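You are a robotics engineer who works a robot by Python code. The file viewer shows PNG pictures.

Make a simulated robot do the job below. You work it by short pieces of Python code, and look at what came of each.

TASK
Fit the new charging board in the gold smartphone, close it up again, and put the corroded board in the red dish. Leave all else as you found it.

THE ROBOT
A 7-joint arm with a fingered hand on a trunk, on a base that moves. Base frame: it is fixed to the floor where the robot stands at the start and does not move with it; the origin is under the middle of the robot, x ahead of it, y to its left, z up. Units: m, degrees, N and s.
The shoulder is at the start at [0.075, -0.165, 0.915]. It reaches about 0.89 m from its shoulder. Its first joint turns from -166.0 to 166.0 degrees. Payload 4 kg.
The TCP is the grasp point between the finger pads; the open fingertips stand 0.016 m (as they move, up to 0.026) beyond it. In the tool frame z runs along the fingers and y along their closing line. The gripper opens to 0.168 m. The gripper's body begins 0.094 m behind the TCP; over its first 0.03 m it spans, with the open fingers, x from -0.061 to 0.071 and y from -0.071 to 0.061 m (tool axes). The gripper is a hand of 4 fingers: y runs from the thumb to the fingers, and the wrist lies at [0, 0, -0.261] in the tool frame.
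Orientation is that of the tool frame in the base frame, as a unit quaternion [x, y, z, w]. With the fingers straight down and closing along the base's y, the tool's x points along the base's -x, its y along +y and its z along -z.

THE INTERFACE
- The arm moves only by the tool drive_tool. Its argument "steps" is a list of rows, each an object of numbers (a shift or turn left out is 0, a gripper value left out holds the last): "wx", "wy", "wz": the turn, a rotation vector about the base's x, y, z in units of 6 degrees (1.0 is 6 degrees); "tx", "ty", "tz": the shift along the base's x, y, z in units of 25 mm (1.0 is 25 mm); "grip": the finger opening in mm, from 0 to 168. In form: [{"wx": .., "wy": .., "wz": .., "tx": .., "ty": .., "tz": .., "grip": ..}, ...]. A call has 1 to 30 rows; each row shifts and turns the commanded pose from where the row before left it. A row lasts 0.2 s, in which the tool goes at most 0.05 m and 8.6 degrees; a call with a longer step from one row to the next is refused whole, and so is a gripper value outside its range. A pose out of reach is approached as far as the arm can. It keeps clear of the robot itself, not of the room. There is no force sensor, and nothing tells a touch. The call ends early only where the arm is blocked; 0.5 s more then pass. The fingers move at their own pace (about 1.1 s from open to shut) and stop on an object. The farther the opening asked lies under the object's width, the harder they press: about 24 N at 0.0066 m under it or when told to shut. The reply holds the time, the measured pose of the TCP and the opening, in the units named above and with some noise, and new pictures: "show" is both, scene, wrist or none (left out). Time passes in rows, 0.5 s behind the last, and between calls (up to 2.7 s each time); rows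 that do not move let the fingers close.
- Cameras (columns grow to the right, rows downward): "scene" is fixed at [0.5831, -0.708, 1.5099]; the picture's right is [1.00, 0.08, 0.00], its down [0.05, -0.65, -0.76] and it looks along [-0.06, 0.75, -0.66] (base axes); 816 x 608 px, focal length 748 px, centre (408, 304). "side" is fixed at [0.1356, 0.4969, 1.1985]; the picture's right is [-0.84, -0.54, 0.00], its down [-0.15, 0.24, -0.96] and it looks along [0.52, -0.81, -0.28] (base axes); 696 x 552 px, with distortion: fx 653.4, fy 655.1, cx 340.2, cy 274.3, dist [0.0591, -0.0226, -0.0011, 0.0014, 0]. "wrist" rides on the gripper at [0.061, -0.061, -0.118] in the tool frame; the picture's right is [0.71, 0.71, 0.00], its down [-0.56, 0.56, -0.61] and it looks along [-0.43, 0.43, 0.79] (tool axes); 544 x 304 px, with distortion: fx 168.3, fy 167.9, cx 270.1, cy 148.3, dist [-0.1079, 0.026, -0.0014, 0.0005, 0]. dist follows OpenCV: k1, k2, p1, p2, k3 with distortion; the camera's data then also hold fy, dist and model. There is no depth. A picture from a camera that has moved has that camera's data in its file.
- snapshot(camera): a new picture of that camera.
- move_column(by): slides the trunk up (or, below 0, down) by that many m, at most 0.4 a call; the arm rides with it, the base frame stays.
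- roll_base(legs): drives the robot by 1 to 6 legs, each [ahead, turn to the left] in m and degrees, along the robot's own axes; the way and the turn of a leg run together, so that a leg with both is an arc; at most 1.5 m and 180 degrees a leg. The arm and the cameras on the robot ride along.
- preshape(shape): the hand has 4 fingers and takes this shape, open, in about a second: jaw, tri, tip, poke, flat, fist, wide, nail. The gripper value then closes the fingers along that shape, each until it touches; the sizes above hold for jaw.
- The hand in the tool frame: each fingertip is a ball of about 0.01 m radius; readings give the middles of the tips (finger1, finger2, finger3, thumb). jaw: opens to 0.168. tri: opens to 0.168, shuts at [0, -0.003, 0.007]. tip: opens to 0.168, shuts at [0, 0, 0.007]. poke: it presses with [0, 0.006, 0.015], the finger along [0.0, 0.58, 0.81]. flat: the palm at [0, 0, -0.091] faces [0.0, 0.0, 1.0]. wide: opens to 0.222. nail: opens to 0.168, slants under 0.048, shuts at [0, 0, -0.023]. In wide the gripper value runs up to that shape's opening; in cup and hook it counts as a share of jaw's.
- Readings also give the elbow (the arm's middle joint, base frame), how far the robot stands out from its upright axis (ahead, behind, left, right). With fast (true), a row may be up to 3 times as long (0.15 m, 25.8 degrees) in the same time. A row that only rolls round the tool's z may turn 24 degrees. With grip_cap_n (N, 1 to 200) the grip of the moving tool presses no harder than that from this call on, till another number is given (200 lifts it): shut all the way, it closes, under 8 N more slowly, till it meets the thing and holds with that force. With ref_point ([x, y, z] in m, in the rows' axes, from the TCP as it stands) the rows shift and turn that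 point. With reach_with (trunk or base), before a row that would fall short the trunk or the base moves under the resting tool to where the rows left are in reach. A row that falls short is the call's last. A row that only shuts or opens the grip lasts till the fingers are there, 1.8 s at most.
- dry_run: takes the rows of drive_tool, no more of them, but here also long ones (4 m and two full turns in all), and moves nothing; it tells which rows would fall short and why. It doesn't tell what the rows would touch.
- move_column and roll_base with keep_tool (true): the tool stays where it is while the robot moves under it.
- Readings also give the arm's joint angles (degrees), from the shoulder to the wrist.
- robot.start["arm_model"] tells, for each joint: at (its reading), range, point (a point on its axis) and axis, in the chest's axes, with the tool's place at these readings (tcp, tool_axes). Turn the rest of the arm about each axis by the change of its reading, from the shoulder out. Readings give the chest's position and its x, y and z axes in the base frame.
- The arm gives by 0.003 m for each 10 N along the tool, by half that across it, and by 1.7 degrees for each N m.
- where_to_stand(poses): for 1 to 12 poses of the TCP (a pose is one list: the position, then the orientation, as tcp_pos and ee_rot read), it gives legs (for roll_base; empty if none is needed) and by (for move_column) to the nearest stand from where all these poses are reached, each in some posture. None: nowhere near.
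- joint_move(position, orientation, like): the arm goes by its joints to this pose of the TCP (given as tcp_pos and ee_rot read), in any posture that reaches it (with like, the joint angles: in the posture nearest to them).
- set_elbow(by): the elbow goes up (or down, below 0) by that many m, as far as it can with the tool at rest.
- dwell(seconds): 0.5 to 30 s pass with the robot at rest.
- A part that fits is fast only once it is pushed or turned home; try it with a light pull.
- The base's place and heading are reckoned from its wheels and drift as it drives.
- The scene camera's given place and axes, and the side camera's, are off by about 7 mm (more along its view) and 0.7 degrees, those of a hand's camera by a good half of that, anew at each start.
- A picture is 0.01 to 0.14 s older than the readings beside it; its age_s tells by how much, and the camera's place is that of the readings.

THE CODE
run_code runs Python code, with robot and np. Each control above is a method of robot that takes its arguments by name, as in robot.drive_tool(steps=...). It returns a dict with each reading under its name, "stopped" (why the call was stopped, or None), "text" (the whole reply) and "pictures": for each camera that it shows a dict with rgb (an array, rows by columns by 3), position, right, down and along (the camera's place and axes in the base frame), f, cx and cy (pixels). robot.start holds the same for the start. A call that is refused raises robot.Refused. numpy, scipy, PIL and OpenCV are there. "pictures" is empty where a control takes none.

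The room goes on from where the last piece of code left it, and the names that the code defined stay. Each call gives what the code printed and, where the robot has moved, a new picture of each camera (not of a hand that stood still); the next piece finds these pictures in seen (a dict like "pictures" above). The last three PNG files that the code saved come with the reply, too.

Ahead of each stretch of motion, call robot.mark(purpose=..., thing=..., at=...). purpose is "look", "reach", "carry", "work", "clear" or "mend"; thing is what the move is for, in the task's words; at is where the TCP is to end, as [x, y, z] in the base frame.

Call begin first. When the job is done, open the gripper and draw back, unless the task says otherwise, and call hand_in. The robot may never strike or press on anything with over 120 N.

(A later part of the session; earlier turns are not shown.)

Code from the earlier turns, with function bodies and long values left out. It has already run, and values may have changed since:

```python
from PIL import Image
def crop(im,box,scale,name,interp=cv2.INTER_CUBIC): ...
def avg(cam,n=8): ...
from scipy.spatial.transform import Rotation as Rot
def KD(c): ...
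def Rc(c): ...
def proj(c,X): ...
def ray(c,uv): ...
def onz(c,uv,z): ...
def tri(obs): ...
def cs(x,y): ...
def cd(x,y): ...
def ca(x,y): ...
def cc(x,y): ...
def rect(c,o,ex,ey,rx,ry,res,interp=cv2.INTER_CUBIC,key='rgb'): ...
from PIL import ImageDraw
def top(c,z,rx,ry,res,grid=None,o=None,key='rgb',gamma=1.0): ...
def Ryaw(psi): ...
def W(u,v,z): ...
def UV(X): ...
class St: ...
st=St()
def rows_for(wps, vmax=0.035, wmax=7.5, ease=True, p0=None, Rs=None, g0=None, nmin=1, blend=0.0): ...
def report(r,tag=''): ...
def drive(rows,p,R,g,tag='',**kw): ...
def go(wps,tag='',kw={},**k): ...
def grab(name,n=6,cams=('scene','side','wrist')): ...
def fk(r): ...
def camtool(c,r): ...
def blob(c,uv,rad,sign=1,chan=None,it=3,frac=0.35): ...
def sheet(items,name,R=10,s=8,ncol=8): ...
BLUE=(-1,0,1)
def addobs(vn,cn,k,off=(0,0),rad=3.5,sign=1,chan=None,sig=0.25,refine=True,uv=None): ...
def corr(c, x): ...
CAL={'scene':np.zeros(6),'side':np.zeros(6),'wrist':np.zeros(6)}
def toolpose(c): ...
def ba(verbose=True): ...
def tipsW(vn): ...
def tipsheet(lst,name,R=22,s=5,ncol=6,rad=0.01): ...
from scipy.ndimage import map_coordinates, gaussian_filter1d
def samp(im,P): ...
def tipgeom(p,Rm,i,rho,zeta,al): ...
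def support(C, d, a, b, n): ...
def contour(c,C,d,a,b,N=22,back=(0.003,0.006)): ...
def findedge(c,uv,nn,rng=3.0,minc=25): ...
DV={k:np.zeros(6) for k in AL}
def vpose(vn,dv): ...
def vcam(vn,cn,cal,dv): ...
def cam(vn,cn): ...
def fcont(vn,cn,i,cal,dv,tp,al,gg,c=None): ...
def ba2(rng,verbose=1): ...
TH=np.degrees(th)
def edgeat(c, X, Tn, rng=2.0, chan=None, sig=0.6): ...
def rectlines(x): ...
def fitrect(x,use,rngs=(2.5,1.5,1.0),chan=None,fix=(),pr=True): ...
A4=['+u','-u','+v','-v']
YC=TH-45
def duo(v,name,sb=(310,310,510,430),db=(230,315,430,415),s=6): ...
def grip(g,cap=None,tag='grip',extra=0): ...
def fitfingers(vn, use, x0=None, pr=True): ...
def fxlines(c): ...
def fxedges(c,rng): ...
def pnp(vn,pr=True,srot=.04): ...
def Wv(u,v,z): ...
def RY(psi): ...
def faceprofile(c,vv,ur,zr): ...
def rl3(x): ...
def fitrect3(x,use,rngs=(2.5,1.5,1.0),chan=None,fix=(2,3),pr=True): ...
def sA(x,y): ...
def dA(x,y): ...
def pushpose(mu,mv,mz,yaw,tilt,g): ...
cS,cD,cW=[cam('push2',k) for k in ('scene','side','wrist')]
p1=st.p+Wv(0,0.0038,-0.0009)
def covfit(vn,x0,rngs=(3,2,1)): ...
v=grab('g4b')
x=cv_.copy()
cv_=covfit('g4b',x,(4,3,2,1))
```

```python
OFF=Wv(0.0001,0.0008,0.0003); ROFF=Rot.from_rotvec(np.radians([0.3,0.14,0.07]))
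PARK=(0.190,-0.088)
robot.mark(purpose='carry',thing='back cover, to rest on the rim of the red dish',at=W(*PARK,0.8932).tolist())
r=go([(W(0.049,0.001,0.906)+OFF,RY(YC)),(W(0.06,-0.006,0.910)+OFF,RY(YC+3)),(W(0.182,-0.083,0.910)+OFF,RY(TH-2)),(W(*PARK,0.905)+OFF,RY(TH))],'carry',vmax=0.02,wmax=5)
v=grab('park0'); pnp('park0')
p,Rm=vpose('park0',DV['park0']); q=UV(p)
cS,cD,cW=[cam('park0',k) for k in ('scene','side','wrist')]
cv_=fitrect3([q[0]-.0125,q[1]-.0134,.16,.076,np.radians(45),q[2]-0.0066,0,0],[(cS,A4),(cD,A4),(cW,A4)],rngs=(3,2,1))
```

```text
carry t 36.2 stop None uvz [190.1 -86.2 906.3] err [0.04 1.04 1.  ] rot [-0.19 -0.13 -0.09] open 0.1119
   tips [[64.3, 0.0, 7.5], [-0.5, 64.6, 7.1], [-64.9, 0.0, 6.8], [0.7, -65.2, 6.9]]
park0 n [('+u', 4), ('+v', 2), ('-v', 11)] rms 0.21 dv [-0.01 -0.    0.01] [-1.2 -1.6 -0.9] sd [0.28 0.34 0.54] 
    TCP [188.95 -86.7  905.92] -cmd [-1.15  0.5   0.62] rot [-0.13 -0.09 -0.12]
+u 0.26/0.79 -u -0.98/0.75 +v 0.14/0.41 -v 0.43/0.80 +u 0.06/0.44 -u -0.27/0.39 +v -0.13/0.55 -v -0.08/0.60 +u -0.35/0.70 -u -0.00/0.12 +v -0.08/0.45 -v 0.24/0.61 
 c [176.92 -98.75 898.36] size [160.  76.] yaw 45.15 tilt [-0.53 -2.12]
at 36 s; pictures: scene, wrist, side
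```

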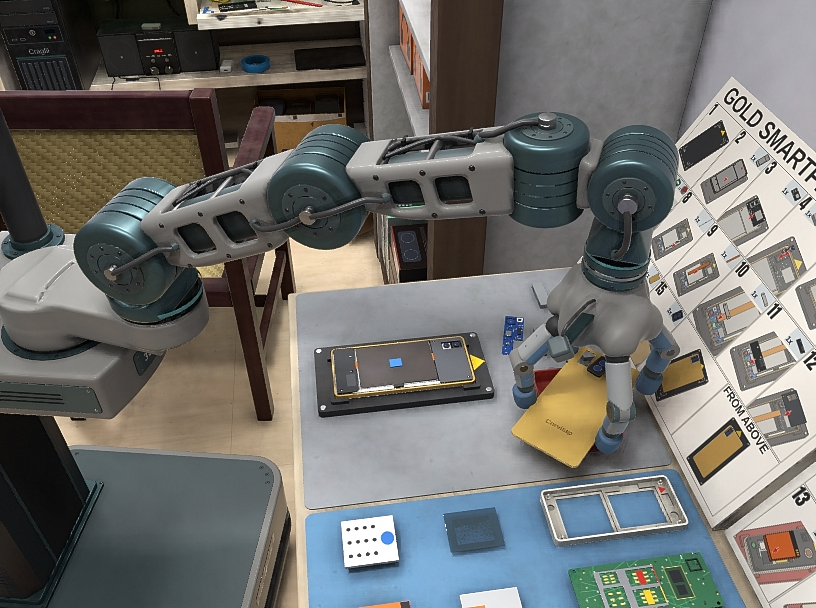

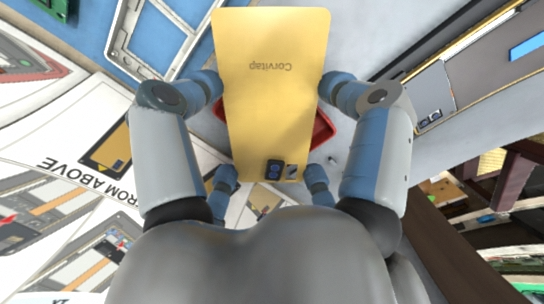

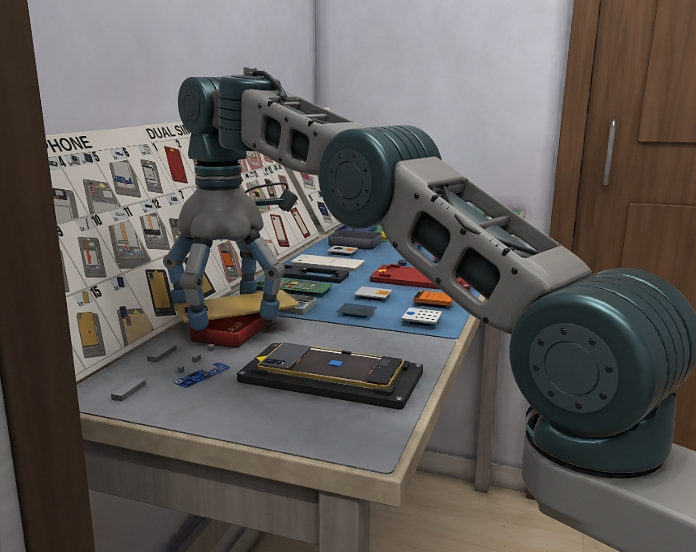

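```python
r=go([(st.p+Wv(0.0003,-0.0012,-0.0122),)],'set',vmax=0.006,ease=False,nmin=3)
robot.mark(purpose='clear',thing='back cover',at=W(0.16,-0.07,0.95).tolist())
r=grip(126)
v=grab('park1'); pnp('park1'); PARKCMD=(st.p.copy(),st.R)
cS,cD,cW=[cam('park1',k) for k in ('scene','side','wrist')]
x=cv_.copy(); x[5]=0.8867; x[6:]=0; x[1]-=0.001
cv_=fitrect3(x,[(cS,A4),(cD,A4),(cW,A4)],rngs=(3,2,1))
top(cam('park1','scene'),0.881,(-.09,.09),(-.045,.045),.00012,.01,key='f32').save('a.png')
top(cam('park1','side'),0.881,(-.09,.09),(-.045,.045),.00012,.01,key='f32',gamma=.7).save('b.png')
crop(v['wrist']['rgb'],(0,70,220,304),6,'c.png')
```

```text
set t 37.3 stop None uvz [190.8 -90.2 893.7] err [ 0.36 -1.8   0.6 ] rot [-0.17 -0.24 -0.21] open 0.1119
   tips [[64.3, 0.0, 7.5], [-0.5, 64.6, 7.1], [-64.9, 0.0, 6.8], [0.7, -65.2, 6.9]]
grip t 38.2 stop None uvz [190.7 -90.2 893.6] err [ 0.26 -1.78  0.5 ] rot [-0.29 -0.25 -0.21] open 0.1275
   tips [[71.8, 0.1, 7.6], [0.3, 73.1, 7.1], [-71.6, 0.2, 6.5], [0.2, -71.7, 6.9]]
park1 n [('+u', 2), ('+v', 2), ('-v', 11)] rms 0.18 dv [-0.  0. -0.] [-0.  -0.2 -0.2] sd [0.36 0.35 0.5 ] 
    TCP [190.66 -89.36 893.29] -cmd [ 0.26 -0.96  0.19] rot [-0.13 -0.25 -0.26]
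+u -0.46/0.66 -u -0.66/0.27 +v -0.13/0.43 -v -0.03/0.62 +u -0.16/0.35 -u -0.36/0.24 +v 0.08/0.58 -v 0.07/0.54 +u -0.01/0.57 -u 0.19/0.11 +v 0.10/0.37 -v 0.06/0.28 
 c [ 179.63 -100.95  887.01] size [160.  76.] yaw 44.67 tilt [-0.21 -0.1 ]
at 38 s; pictures: scene, wrist, side, a.png, b.png, c.png
```

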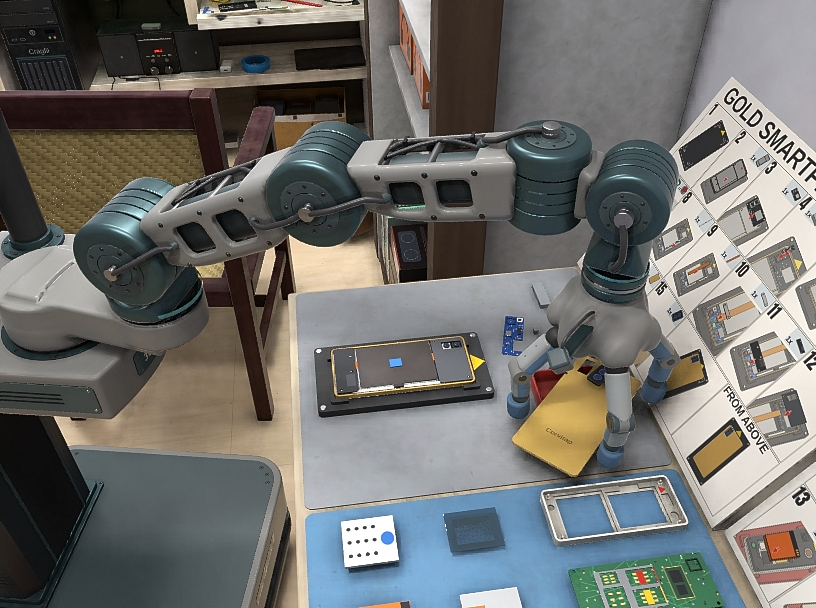

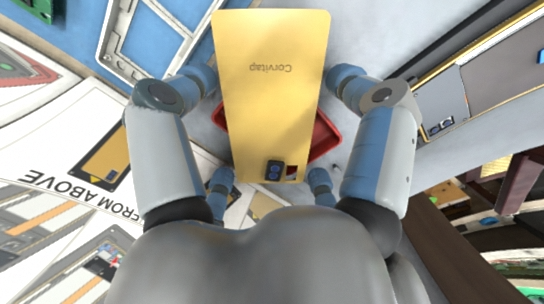

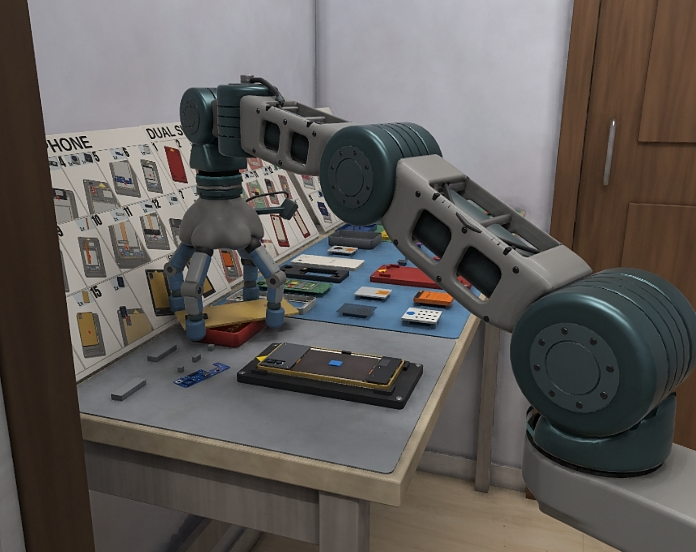

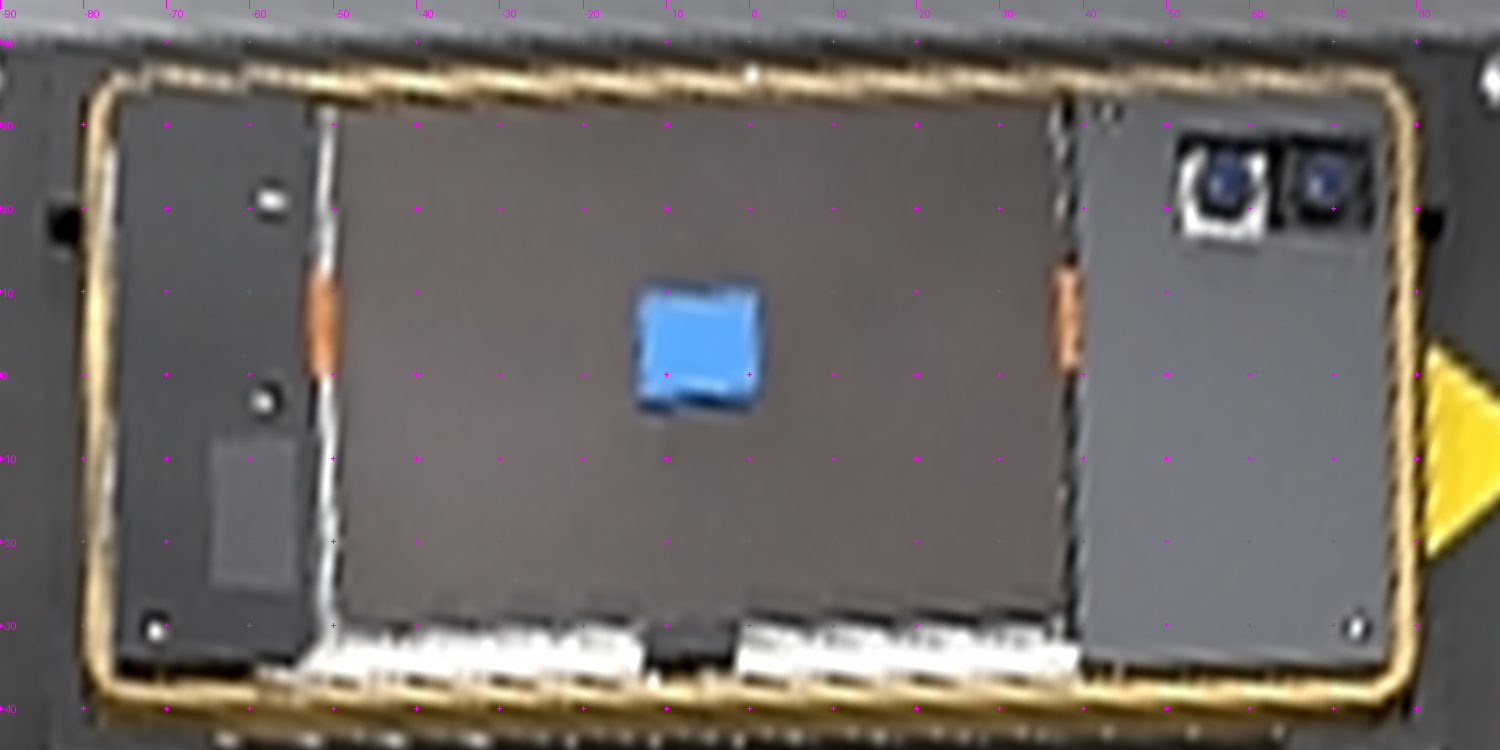

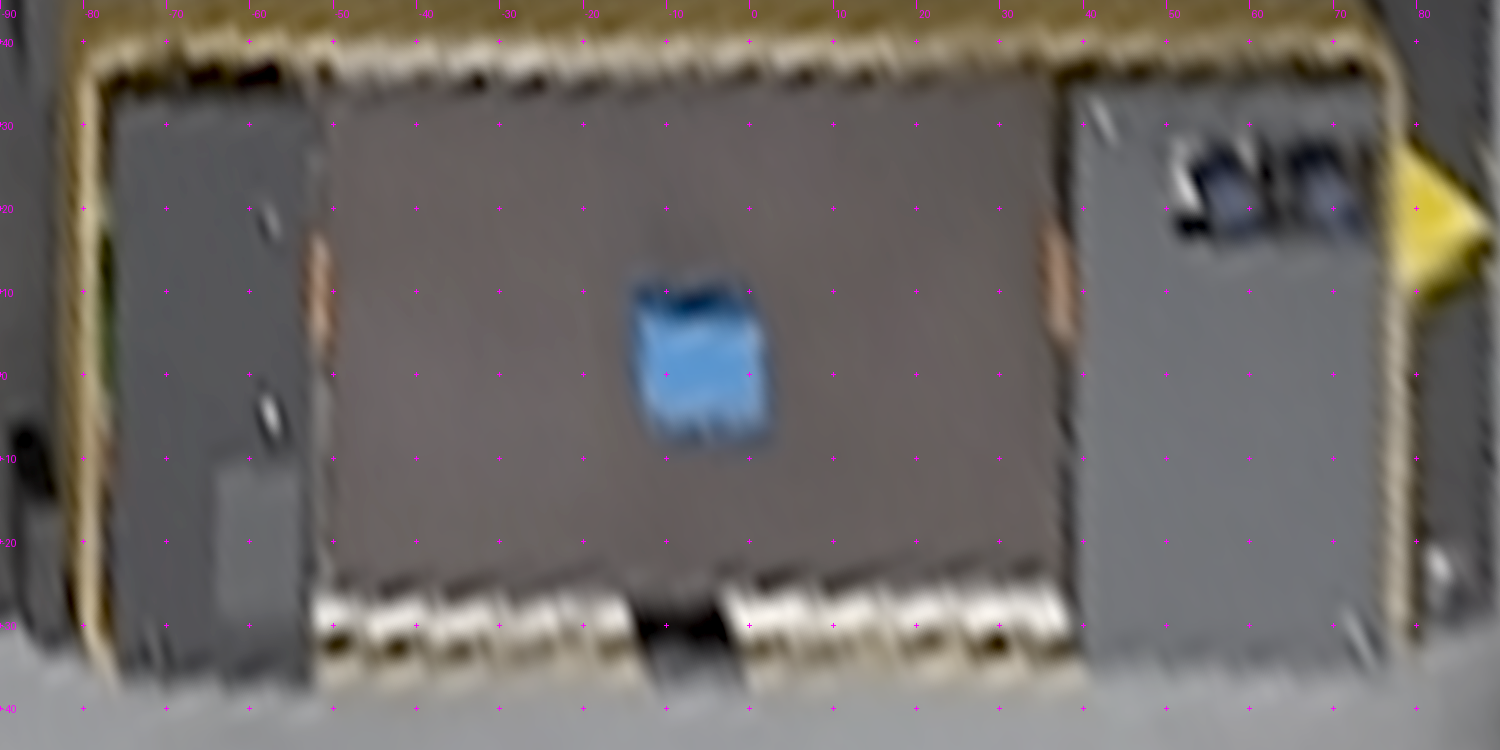

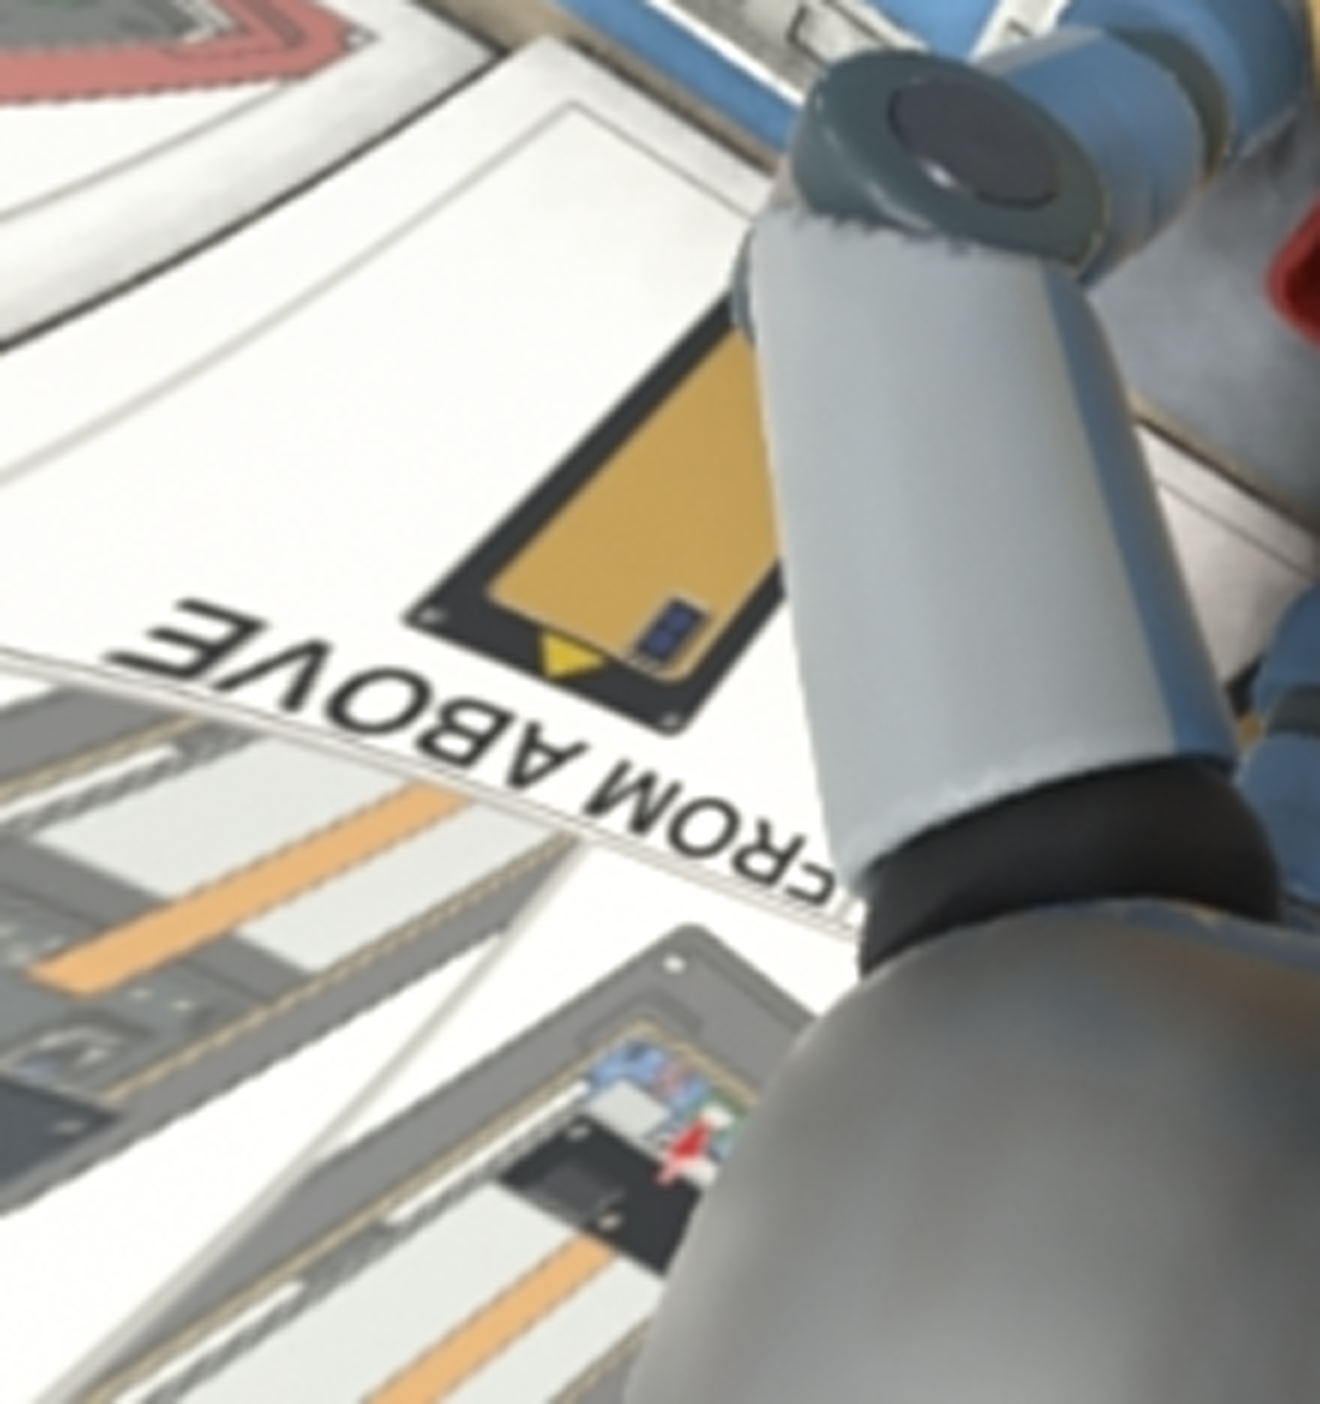

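```python
YU=TH-90; YV=TH
robot.mark(purpose='reach',thing='loudspeaker plate over the charging board',at=W(-0.064,0,0.93).tolist())
r=go([(st.p+[0,0,0.028],),(W(0.15,-0.07,0.94)+OFF,RY(TH-10),140),(W(-0.05,0,0.945)+OFF,RY(YU),168)],'to spk',vmax=0.035,wmax=8)
r=robot.preshape(shape='nail'); report(r,'nail'); print(r['text'])
v=grab('nail0',8); pnp('nail0')
```

```text
to spk t 41.7 stop None uvz [-49.9  -0.4 945.8] err [-0.05 -1.19  0.5 ] rot [-0.05 -0.19 -0.08] open 0.1674
   tips [[93.3, 0.0, 6.9], [0.0, 92.8, 6.2], [-92.9, -0.1, 7.9], [0.1, -93.4, 7.0]]
nail t 42.6 stop None uvz [-50.   -0.5 945.8] err [-0.07 -1.29  0.5 ] rot [-0.05 -0.19  0.08] open 0.1674
   tips [[119.9, 0.5, -9.2], [0.0, 92.8, 6.2], [-121.1, -0.5, -10.3], [0.1, -93.4, 7.0]]
t: 42.6
tcp_pos: [0.478, -0.1129, 0.9458]
ee_rot: [0.623, 0.782, 0.002, -0.001]
opening: 0.1674
shape: nail
fingertips: [[0.1199, 0.0005, -0.0092], [0.0, 0.0928, 0.0062], [-0.1211, -0.0005, -0.0103], [0.0001, -0.0934, 0.007]]
joint angles: [-63.8, 91.5, 40.4, 49.6, 76.2, 90.2, -116.7]
elbow: [0.3091, 0.0571, 1.168]
trunk travel left (down, up): [-0.479, 0.111]
robot x, y, heading: [0.0033, 0.0022, 0.0]
stands out: [0.582, 0.255, 0.267, 0.267]
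chest position: [-0.0015, 0.0004, 0.9937]
chest axes: [[1.0, 0.0, 0.0], [0.0, 1.0, -0.0001], [0.0, 0.0001, 1.0]]
nail0 n [('+u', 8), ('-u', 24), ('+v', 25), ('-v', 25)] rms 0.11 dv [ 0.   -0.    0.01] [-0.8  0.  -0.4] sd [0.11 0.12 0.24] 
    TCP [-50.24  -0.17 945.05] -cmd [-0.34 -0.97 -0.25] rot [-0.04 -0.13  0.01]
at 43 s; pictures: scene, wrist, side
```

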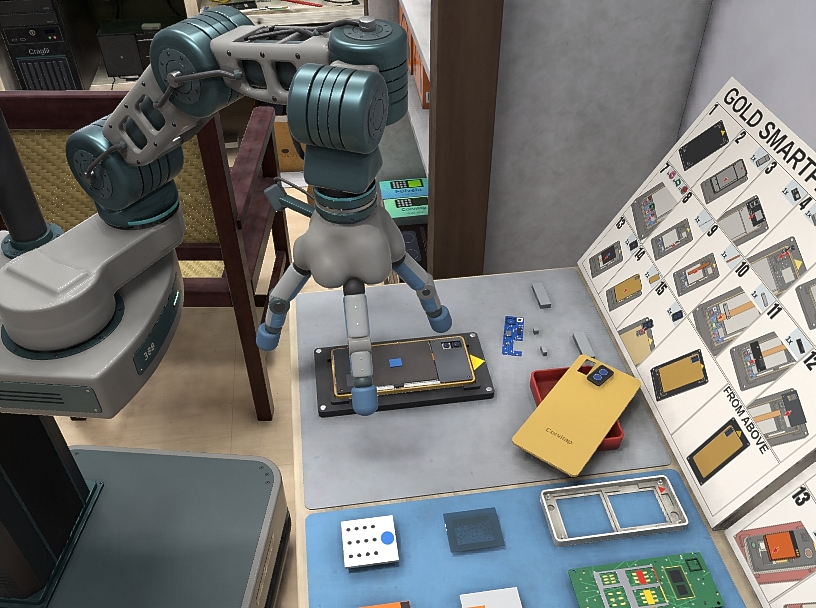

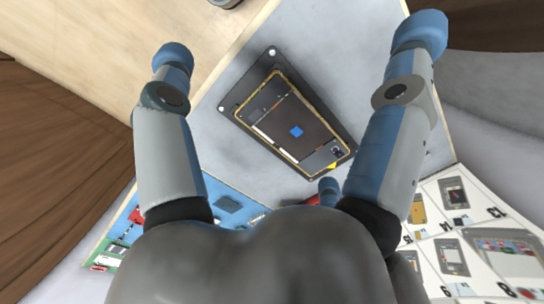

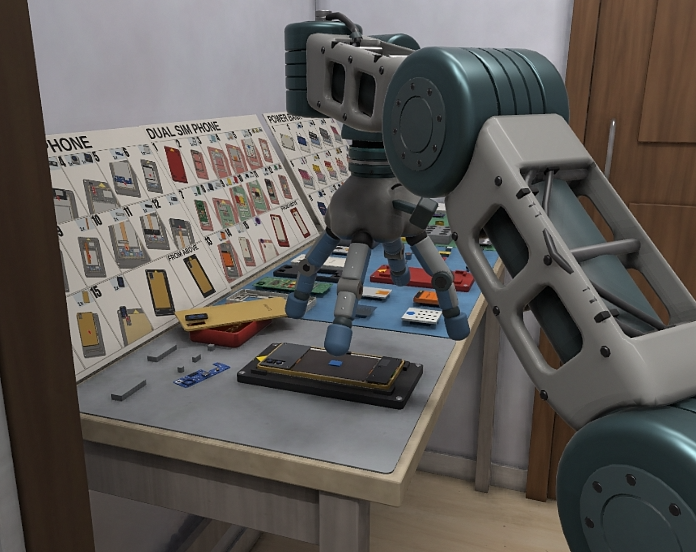

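```python
r=go([(W(-0.064,0,0.925)+OFF,RY(YU),34)],'narrow',vmax=0.006,nmin=6)
v=grab('nail1',8); pnp('nail1'); duo(v,'a.png',sb=(270,270,470,430),db=(280,290,480,400),s=5)
crop(v['wrist']['rgb'],(190,50,360,210),7,'b.png')
```

```text
narrow t 44.5 stop None uvz [-66.   -0.  924.8] err [-2.07 -0.84 -0.5 ] rot [-0.05 -0.19  0.08] open 0.0637
   tips [[123.9, -0.8, -12.2], [0.1, 42.1, 0.2], [-123.2, -0.4, -12.2], [0.4, -39.5, -7.4]]
nail1 n [('+u', 8), ('-u', 24), ('+v', 20), ('-v', 10)] rms 0.14 dv [-0.    0.    0.01] [-1.3 -0.8 -0.5] sd [0.11 0.12 0.27] 
    TCP [-64.32  -0.16 924.9 ] -cmd [-0.42 -0.96 -0.4 ] rot [-0.15 -0.18 -0.05]
at 45 s; pictures: scene, wrist, side, a.png, b.png
```

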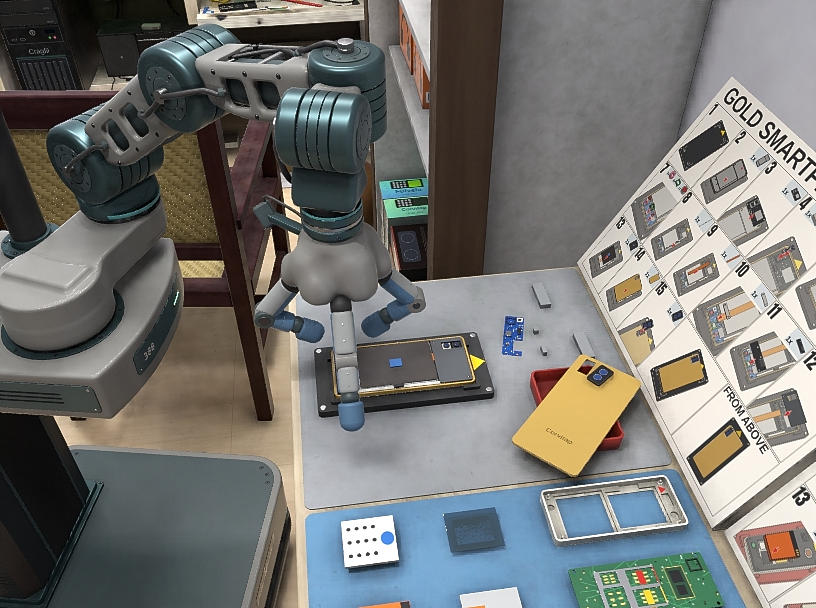

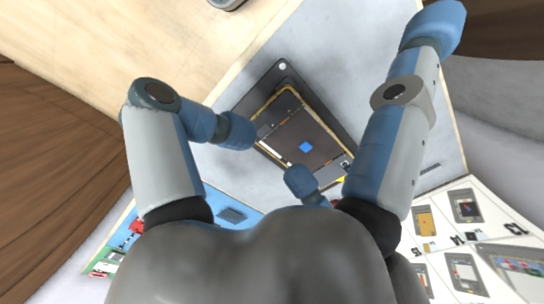

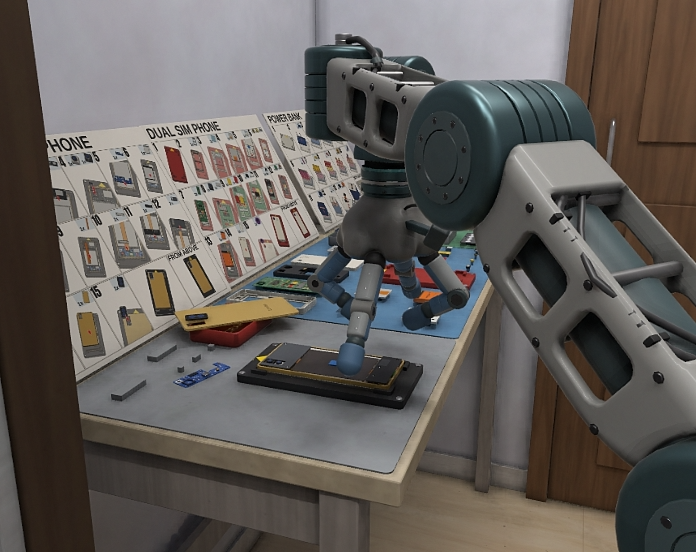

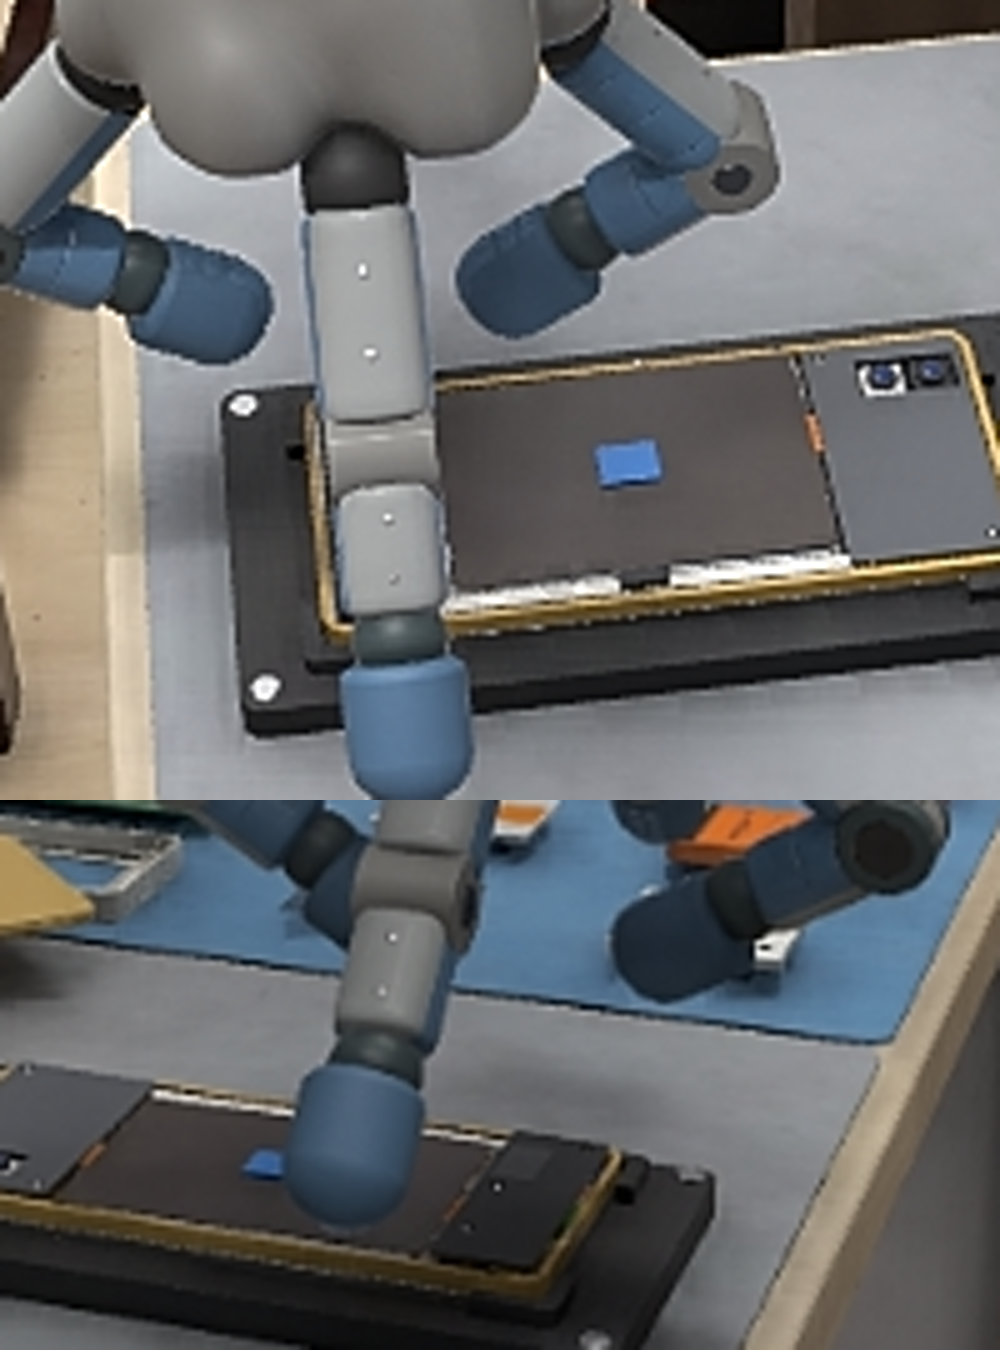

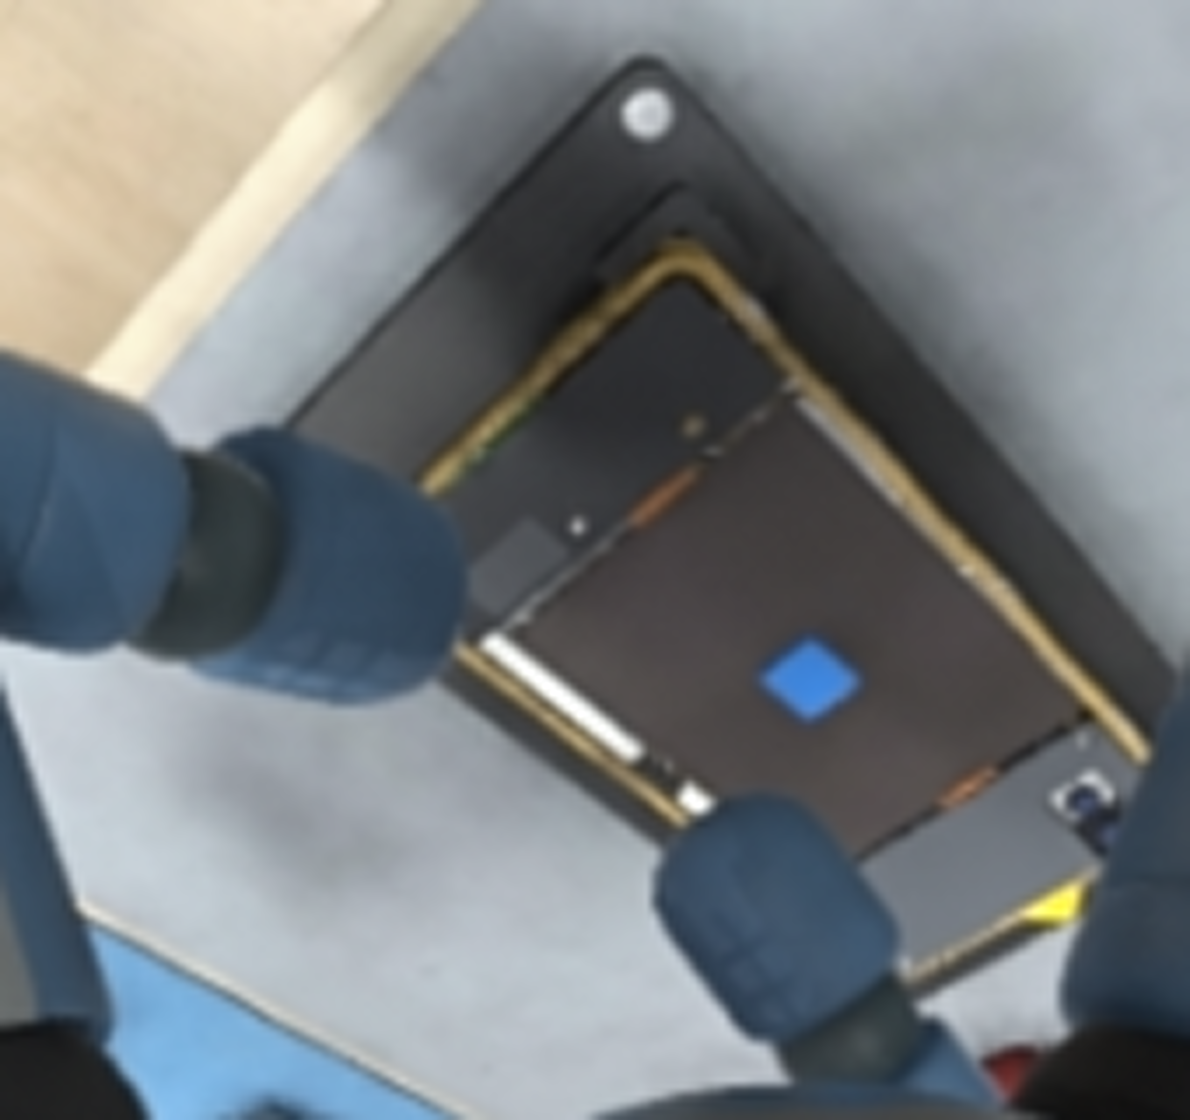

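```python
r=grip(34,200)
v=grab('nail2',8); pnp('nail2'); duo(v,'a.png',sb=(270,270,470,430),db=(280,290,480,400),s=5)
crop(v['wrist']['rgb'],(190,80,360,210),7,'b.png')
```

```text
grip t 45.3 stop None uvz [-65.5  -0.2 925. ] err [-1.58 -0.95 -0.3 ] rot [-0.05 -0.19  0.08] open 0.0344
   tips [[123.9, -0.8, -12.2], [-0.4, 25.7, -24.8], [-123.2, -0.4, -12.2], [0.2, -25.5, -23.8]]
nail2 n [('+u', 9), ('-u', 25), ('+v', 20), ('-v', 8)] rms 0.11 dv [-0.    0.    0.01] [-1.3 -0.8 -0.4] sd [0.11 0.12 0.26] 
    TCP [-64.3   -0.13 924.98] -cmd [-0.4  -0.93 -0.32] rot [-0.14 -0.18 -0.05]
at 45 s; pictures: scene, wrist, side, a.png, b.png
```

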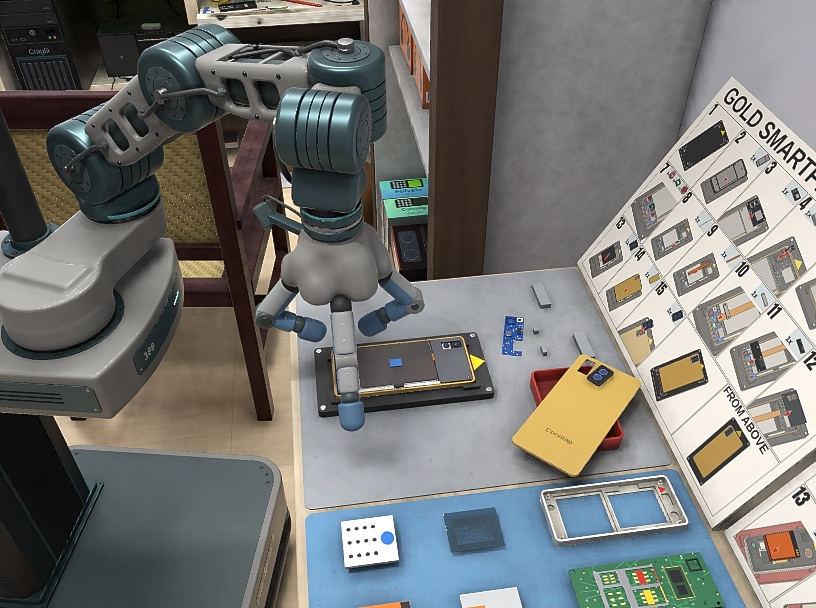

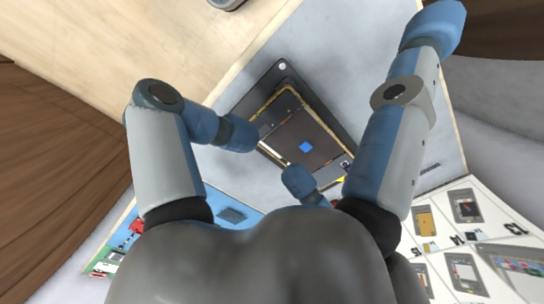

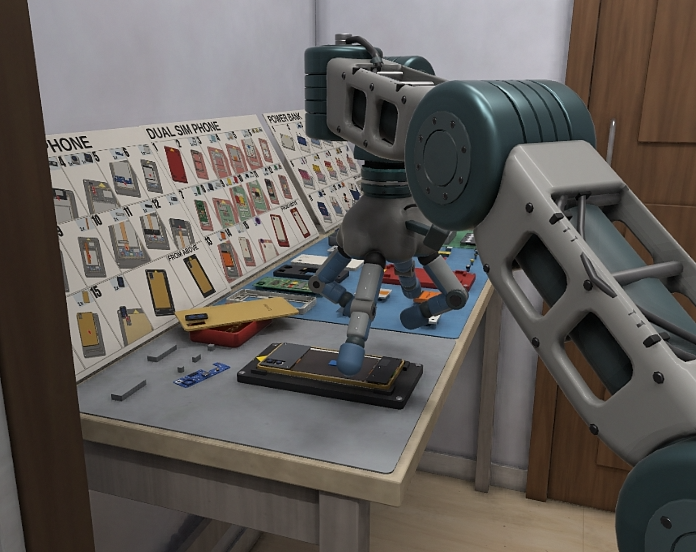

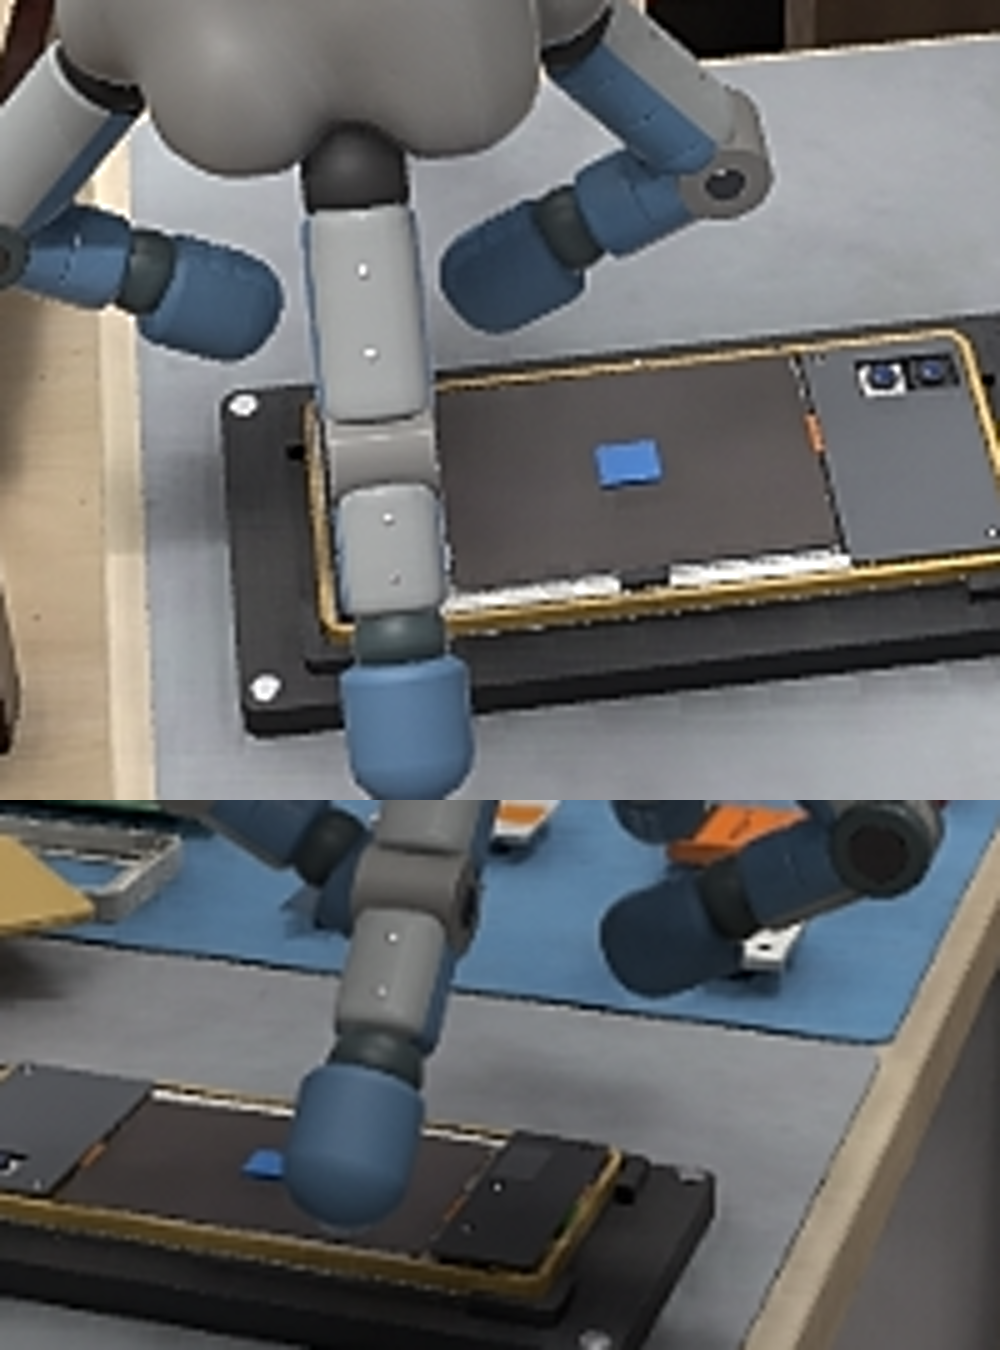

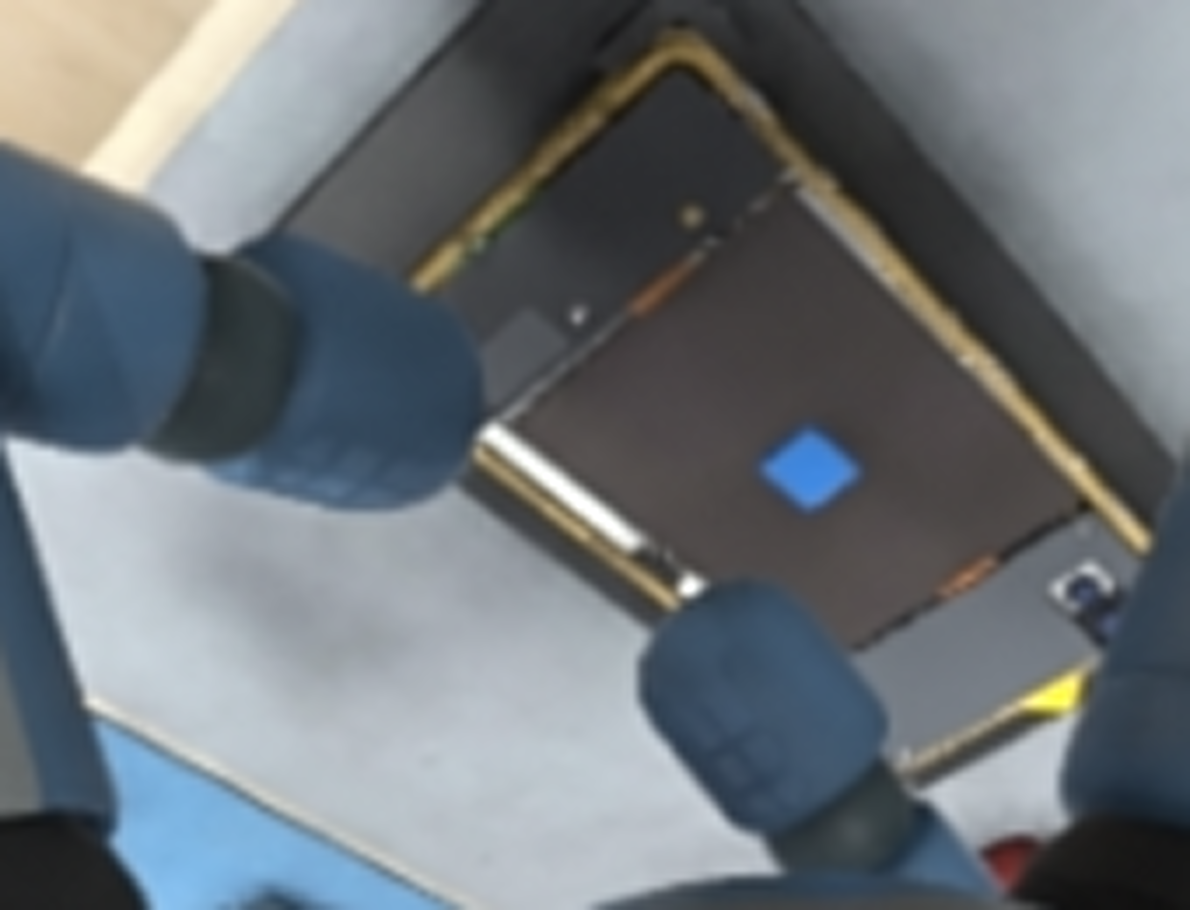

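```python
def multi(lst,z,rx,ry,res,name,grid=.005,gamma=.6,ncol=None):
    T=[]
    for vn,cn in lst:
        I=top(cam(vn,cn),z,rx,ry,res,grid,key='f32',gamma=gamma); ImageDraw.Draw(I).text((30,25),vn+' '+cn,fill=(0,255,0)); T.append(np.array(I))
    ncol=ncol or len(T)
    while len(T)%ncol: T.append(np.zeros_like(T[0]))
    Image.fromarray(np.vstack([np.hstack(T[i:i+ncol]) for i in range(0,len(T),ncol)])).save(name)
multi([('park1','scene'),('park1','side'),('nail2','wrist')],0.8815,(-.088,-.04),(-.044,.044),.0001,'a.png')
def prof(c,z,along,rng_a,rng_b,res=0.0001):
    # mean profile across an edge that runs along 'u' or 'v'
    a=np.arange(*rng_a,0.0002); b=np.arange(*rng_b,res)
    G=np.array([[W(x,y,z) if along=='u' else W(y,x,z) for x in a] for y in b]); return b,samp(c['f32'],proj(c,G)).mean(1)
def edges1(c,z,along,ra,rb,thr=4,chan=None):
    b,P=prof(c,z,along,ra,rb); g=gaussian_filter1d(P.mean(1) if chan is None else P@np.array(chan,float),2,order=1)*10; a=np.abs(g)
    return [(round(b[i]*1000,2),int(g[i])) for i in range(2,len(b)-2) if a[i]>thr and a[i]>=a[i-1] and a[i]>a[i+1]]
for nm,ra,rb,ch in [('spk+v',(-.072,-.056),(.026,.046),None),('spk-v',(-.072,-.060),(-.046,-.026),None),('coil+v',(-.04,-.02),(.026,.046),None),('coil-v',(-.04,-.02),(-.046,-.020),None),('tab',(-.011,-.001),(-.012,.016),BLUE),('flexlo',(-.052,-.0505),(-.005,.022),(1,0,-1)),('top+v',(.046,.072),(.028,.046),None),('top-v',(.046,.068),(-.046,-.028),None)]:
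    print(nm)
    for vn,cn in [('park1','scene'),('park1','side'),('nail2','wrist')]: print('   ',cn,edges1(cam(vn,cn),0.881,'u',ra,rb,chan=ch))
for cn in CAL: print(cn,UV(cam('nail2',cn)['position']))
```

```text
spk+v
    scene [(np.float64(32.8), -14), (np.float64(34.8), 57), (np.float64(36.9), -61), (np.float64(40.4), 52), (np.float64(42.8), -14)]
    side [(np.float64(33.3), -15), (np.float64(38.0), 41), (np.float64(41.2), -25), (np.float64(44.0), 4), (np.float64(45.6), -4)]
    wrist [(np.float64(36.0), 28), (np.float64(39.2), -38)]
spk-v
    scene [(np.float64(-44.5), 16), (np.float64(-42.8), -9), (np.float64(-41.1), -15), (np.float64(-39.1), 100), (np.float64(-37.0), -118), (np.float64(-34.5), 47), (np.float64(-31.5), 15), (np.float64(-29.8), -22), (np.float64(-28.2), 9)]
    side [(np.float64(-41.3), 4), (np.float64(-37.2), -25), (np.float64(-33.2), 5)]
    wrist []
coil+v
    scene [(np.float64(30.2), 5), (np.float64(32.0), -31), (np.float64(34.1), 95), (np.float64(36.3), -93), (np.float64(40.5), 45), (np.float64(42.9), -11)]
    side [(np.float64(33.4), -12), (np.float64(36.5), 47), (np.float64(40.0), -36)]
    wrist [(np.float64(34.1), 47), (np.float64(38.8), -49), (np.float64(41.3), 5)]
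coil-v
    scene [(np.float64(-45.7), -17), (np.float64(-44.2), 47), (np.float64(-41.5), -23), (np.float64(-39.3), 101), (np.float64(-37.5), -53), (np.float64(-35.9), 81), (np.float64(-33.9), -12), (np.float64(-30.9), -79), (np.float64(-28.7), 19)]
    side [(np.float64(-38.0), 5), (np.float64(-34.6), -20), (np.float64(-31.1), 38), (np.float64(-27.5), -45), (np.float64(-23.6), 8)]
    wrist [(np.float64(-44.7), -29), (np.float64(-37.6), 41), (np.float64(-35.5), -30), (np.float64(-33.4), 78), (np.float64(-29.1), -73)]
tab
    scene [(np.float64(-2.9), 37), (np.float64(9.7), -37)]
    side [(np.float64(-5.4), 18), (np.float64(7.7), -17)]
    wrist [(np.float64(-3.4), 36), (np.float64(9.0), -37)]
flexlo
    scene [(np.float64(-3.5), 4), (np.float64(-0.1), 35), (np.float64(12.4), -31)]
    side [(np.float64(4.1), 7), (np.float64(15.8), -6)]
    wrist [(np.float64(2.3), 11), (np.float64(14.2), -6)]
top+v
    scene [(np.float64(28.9), 46), (np.float64(31.6), -14), (np.float64(34.4), 47), (np.float64(36.6), -64), (np.float64(40.5), 39), (np.float64(43.0), -8)]
    side [(np.float64(28.4), 5), (np.float64(34.4), -17), (np.float64(38.0), 28), (np.float64(41.4), -18)]
    wrist [(np.float64(28.4), -13), (np.float64(34.2), -7), (np.float64(36.3), 18), (np.float64(39.2), -21)]
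top-v
    scene [(np.float64(-45.6), -11), (np.float64(-43.7), 27), (np.float64(-41.3), -27), (np.float64(-39.0), 117), (np.float64(-36.9), -136), (np.float64(-34.7), 77), (np.float64(-32.7), -14)]
    side [(np.float64(-35.6), -15)]
    wrist []
scene [-0.0737 -0.5974  1.5038]
side [-0.2486  0.6628  1.1955]
wrist [-0.1266  0.0614  1.0465]
at 45 s; pictures: a.png
```

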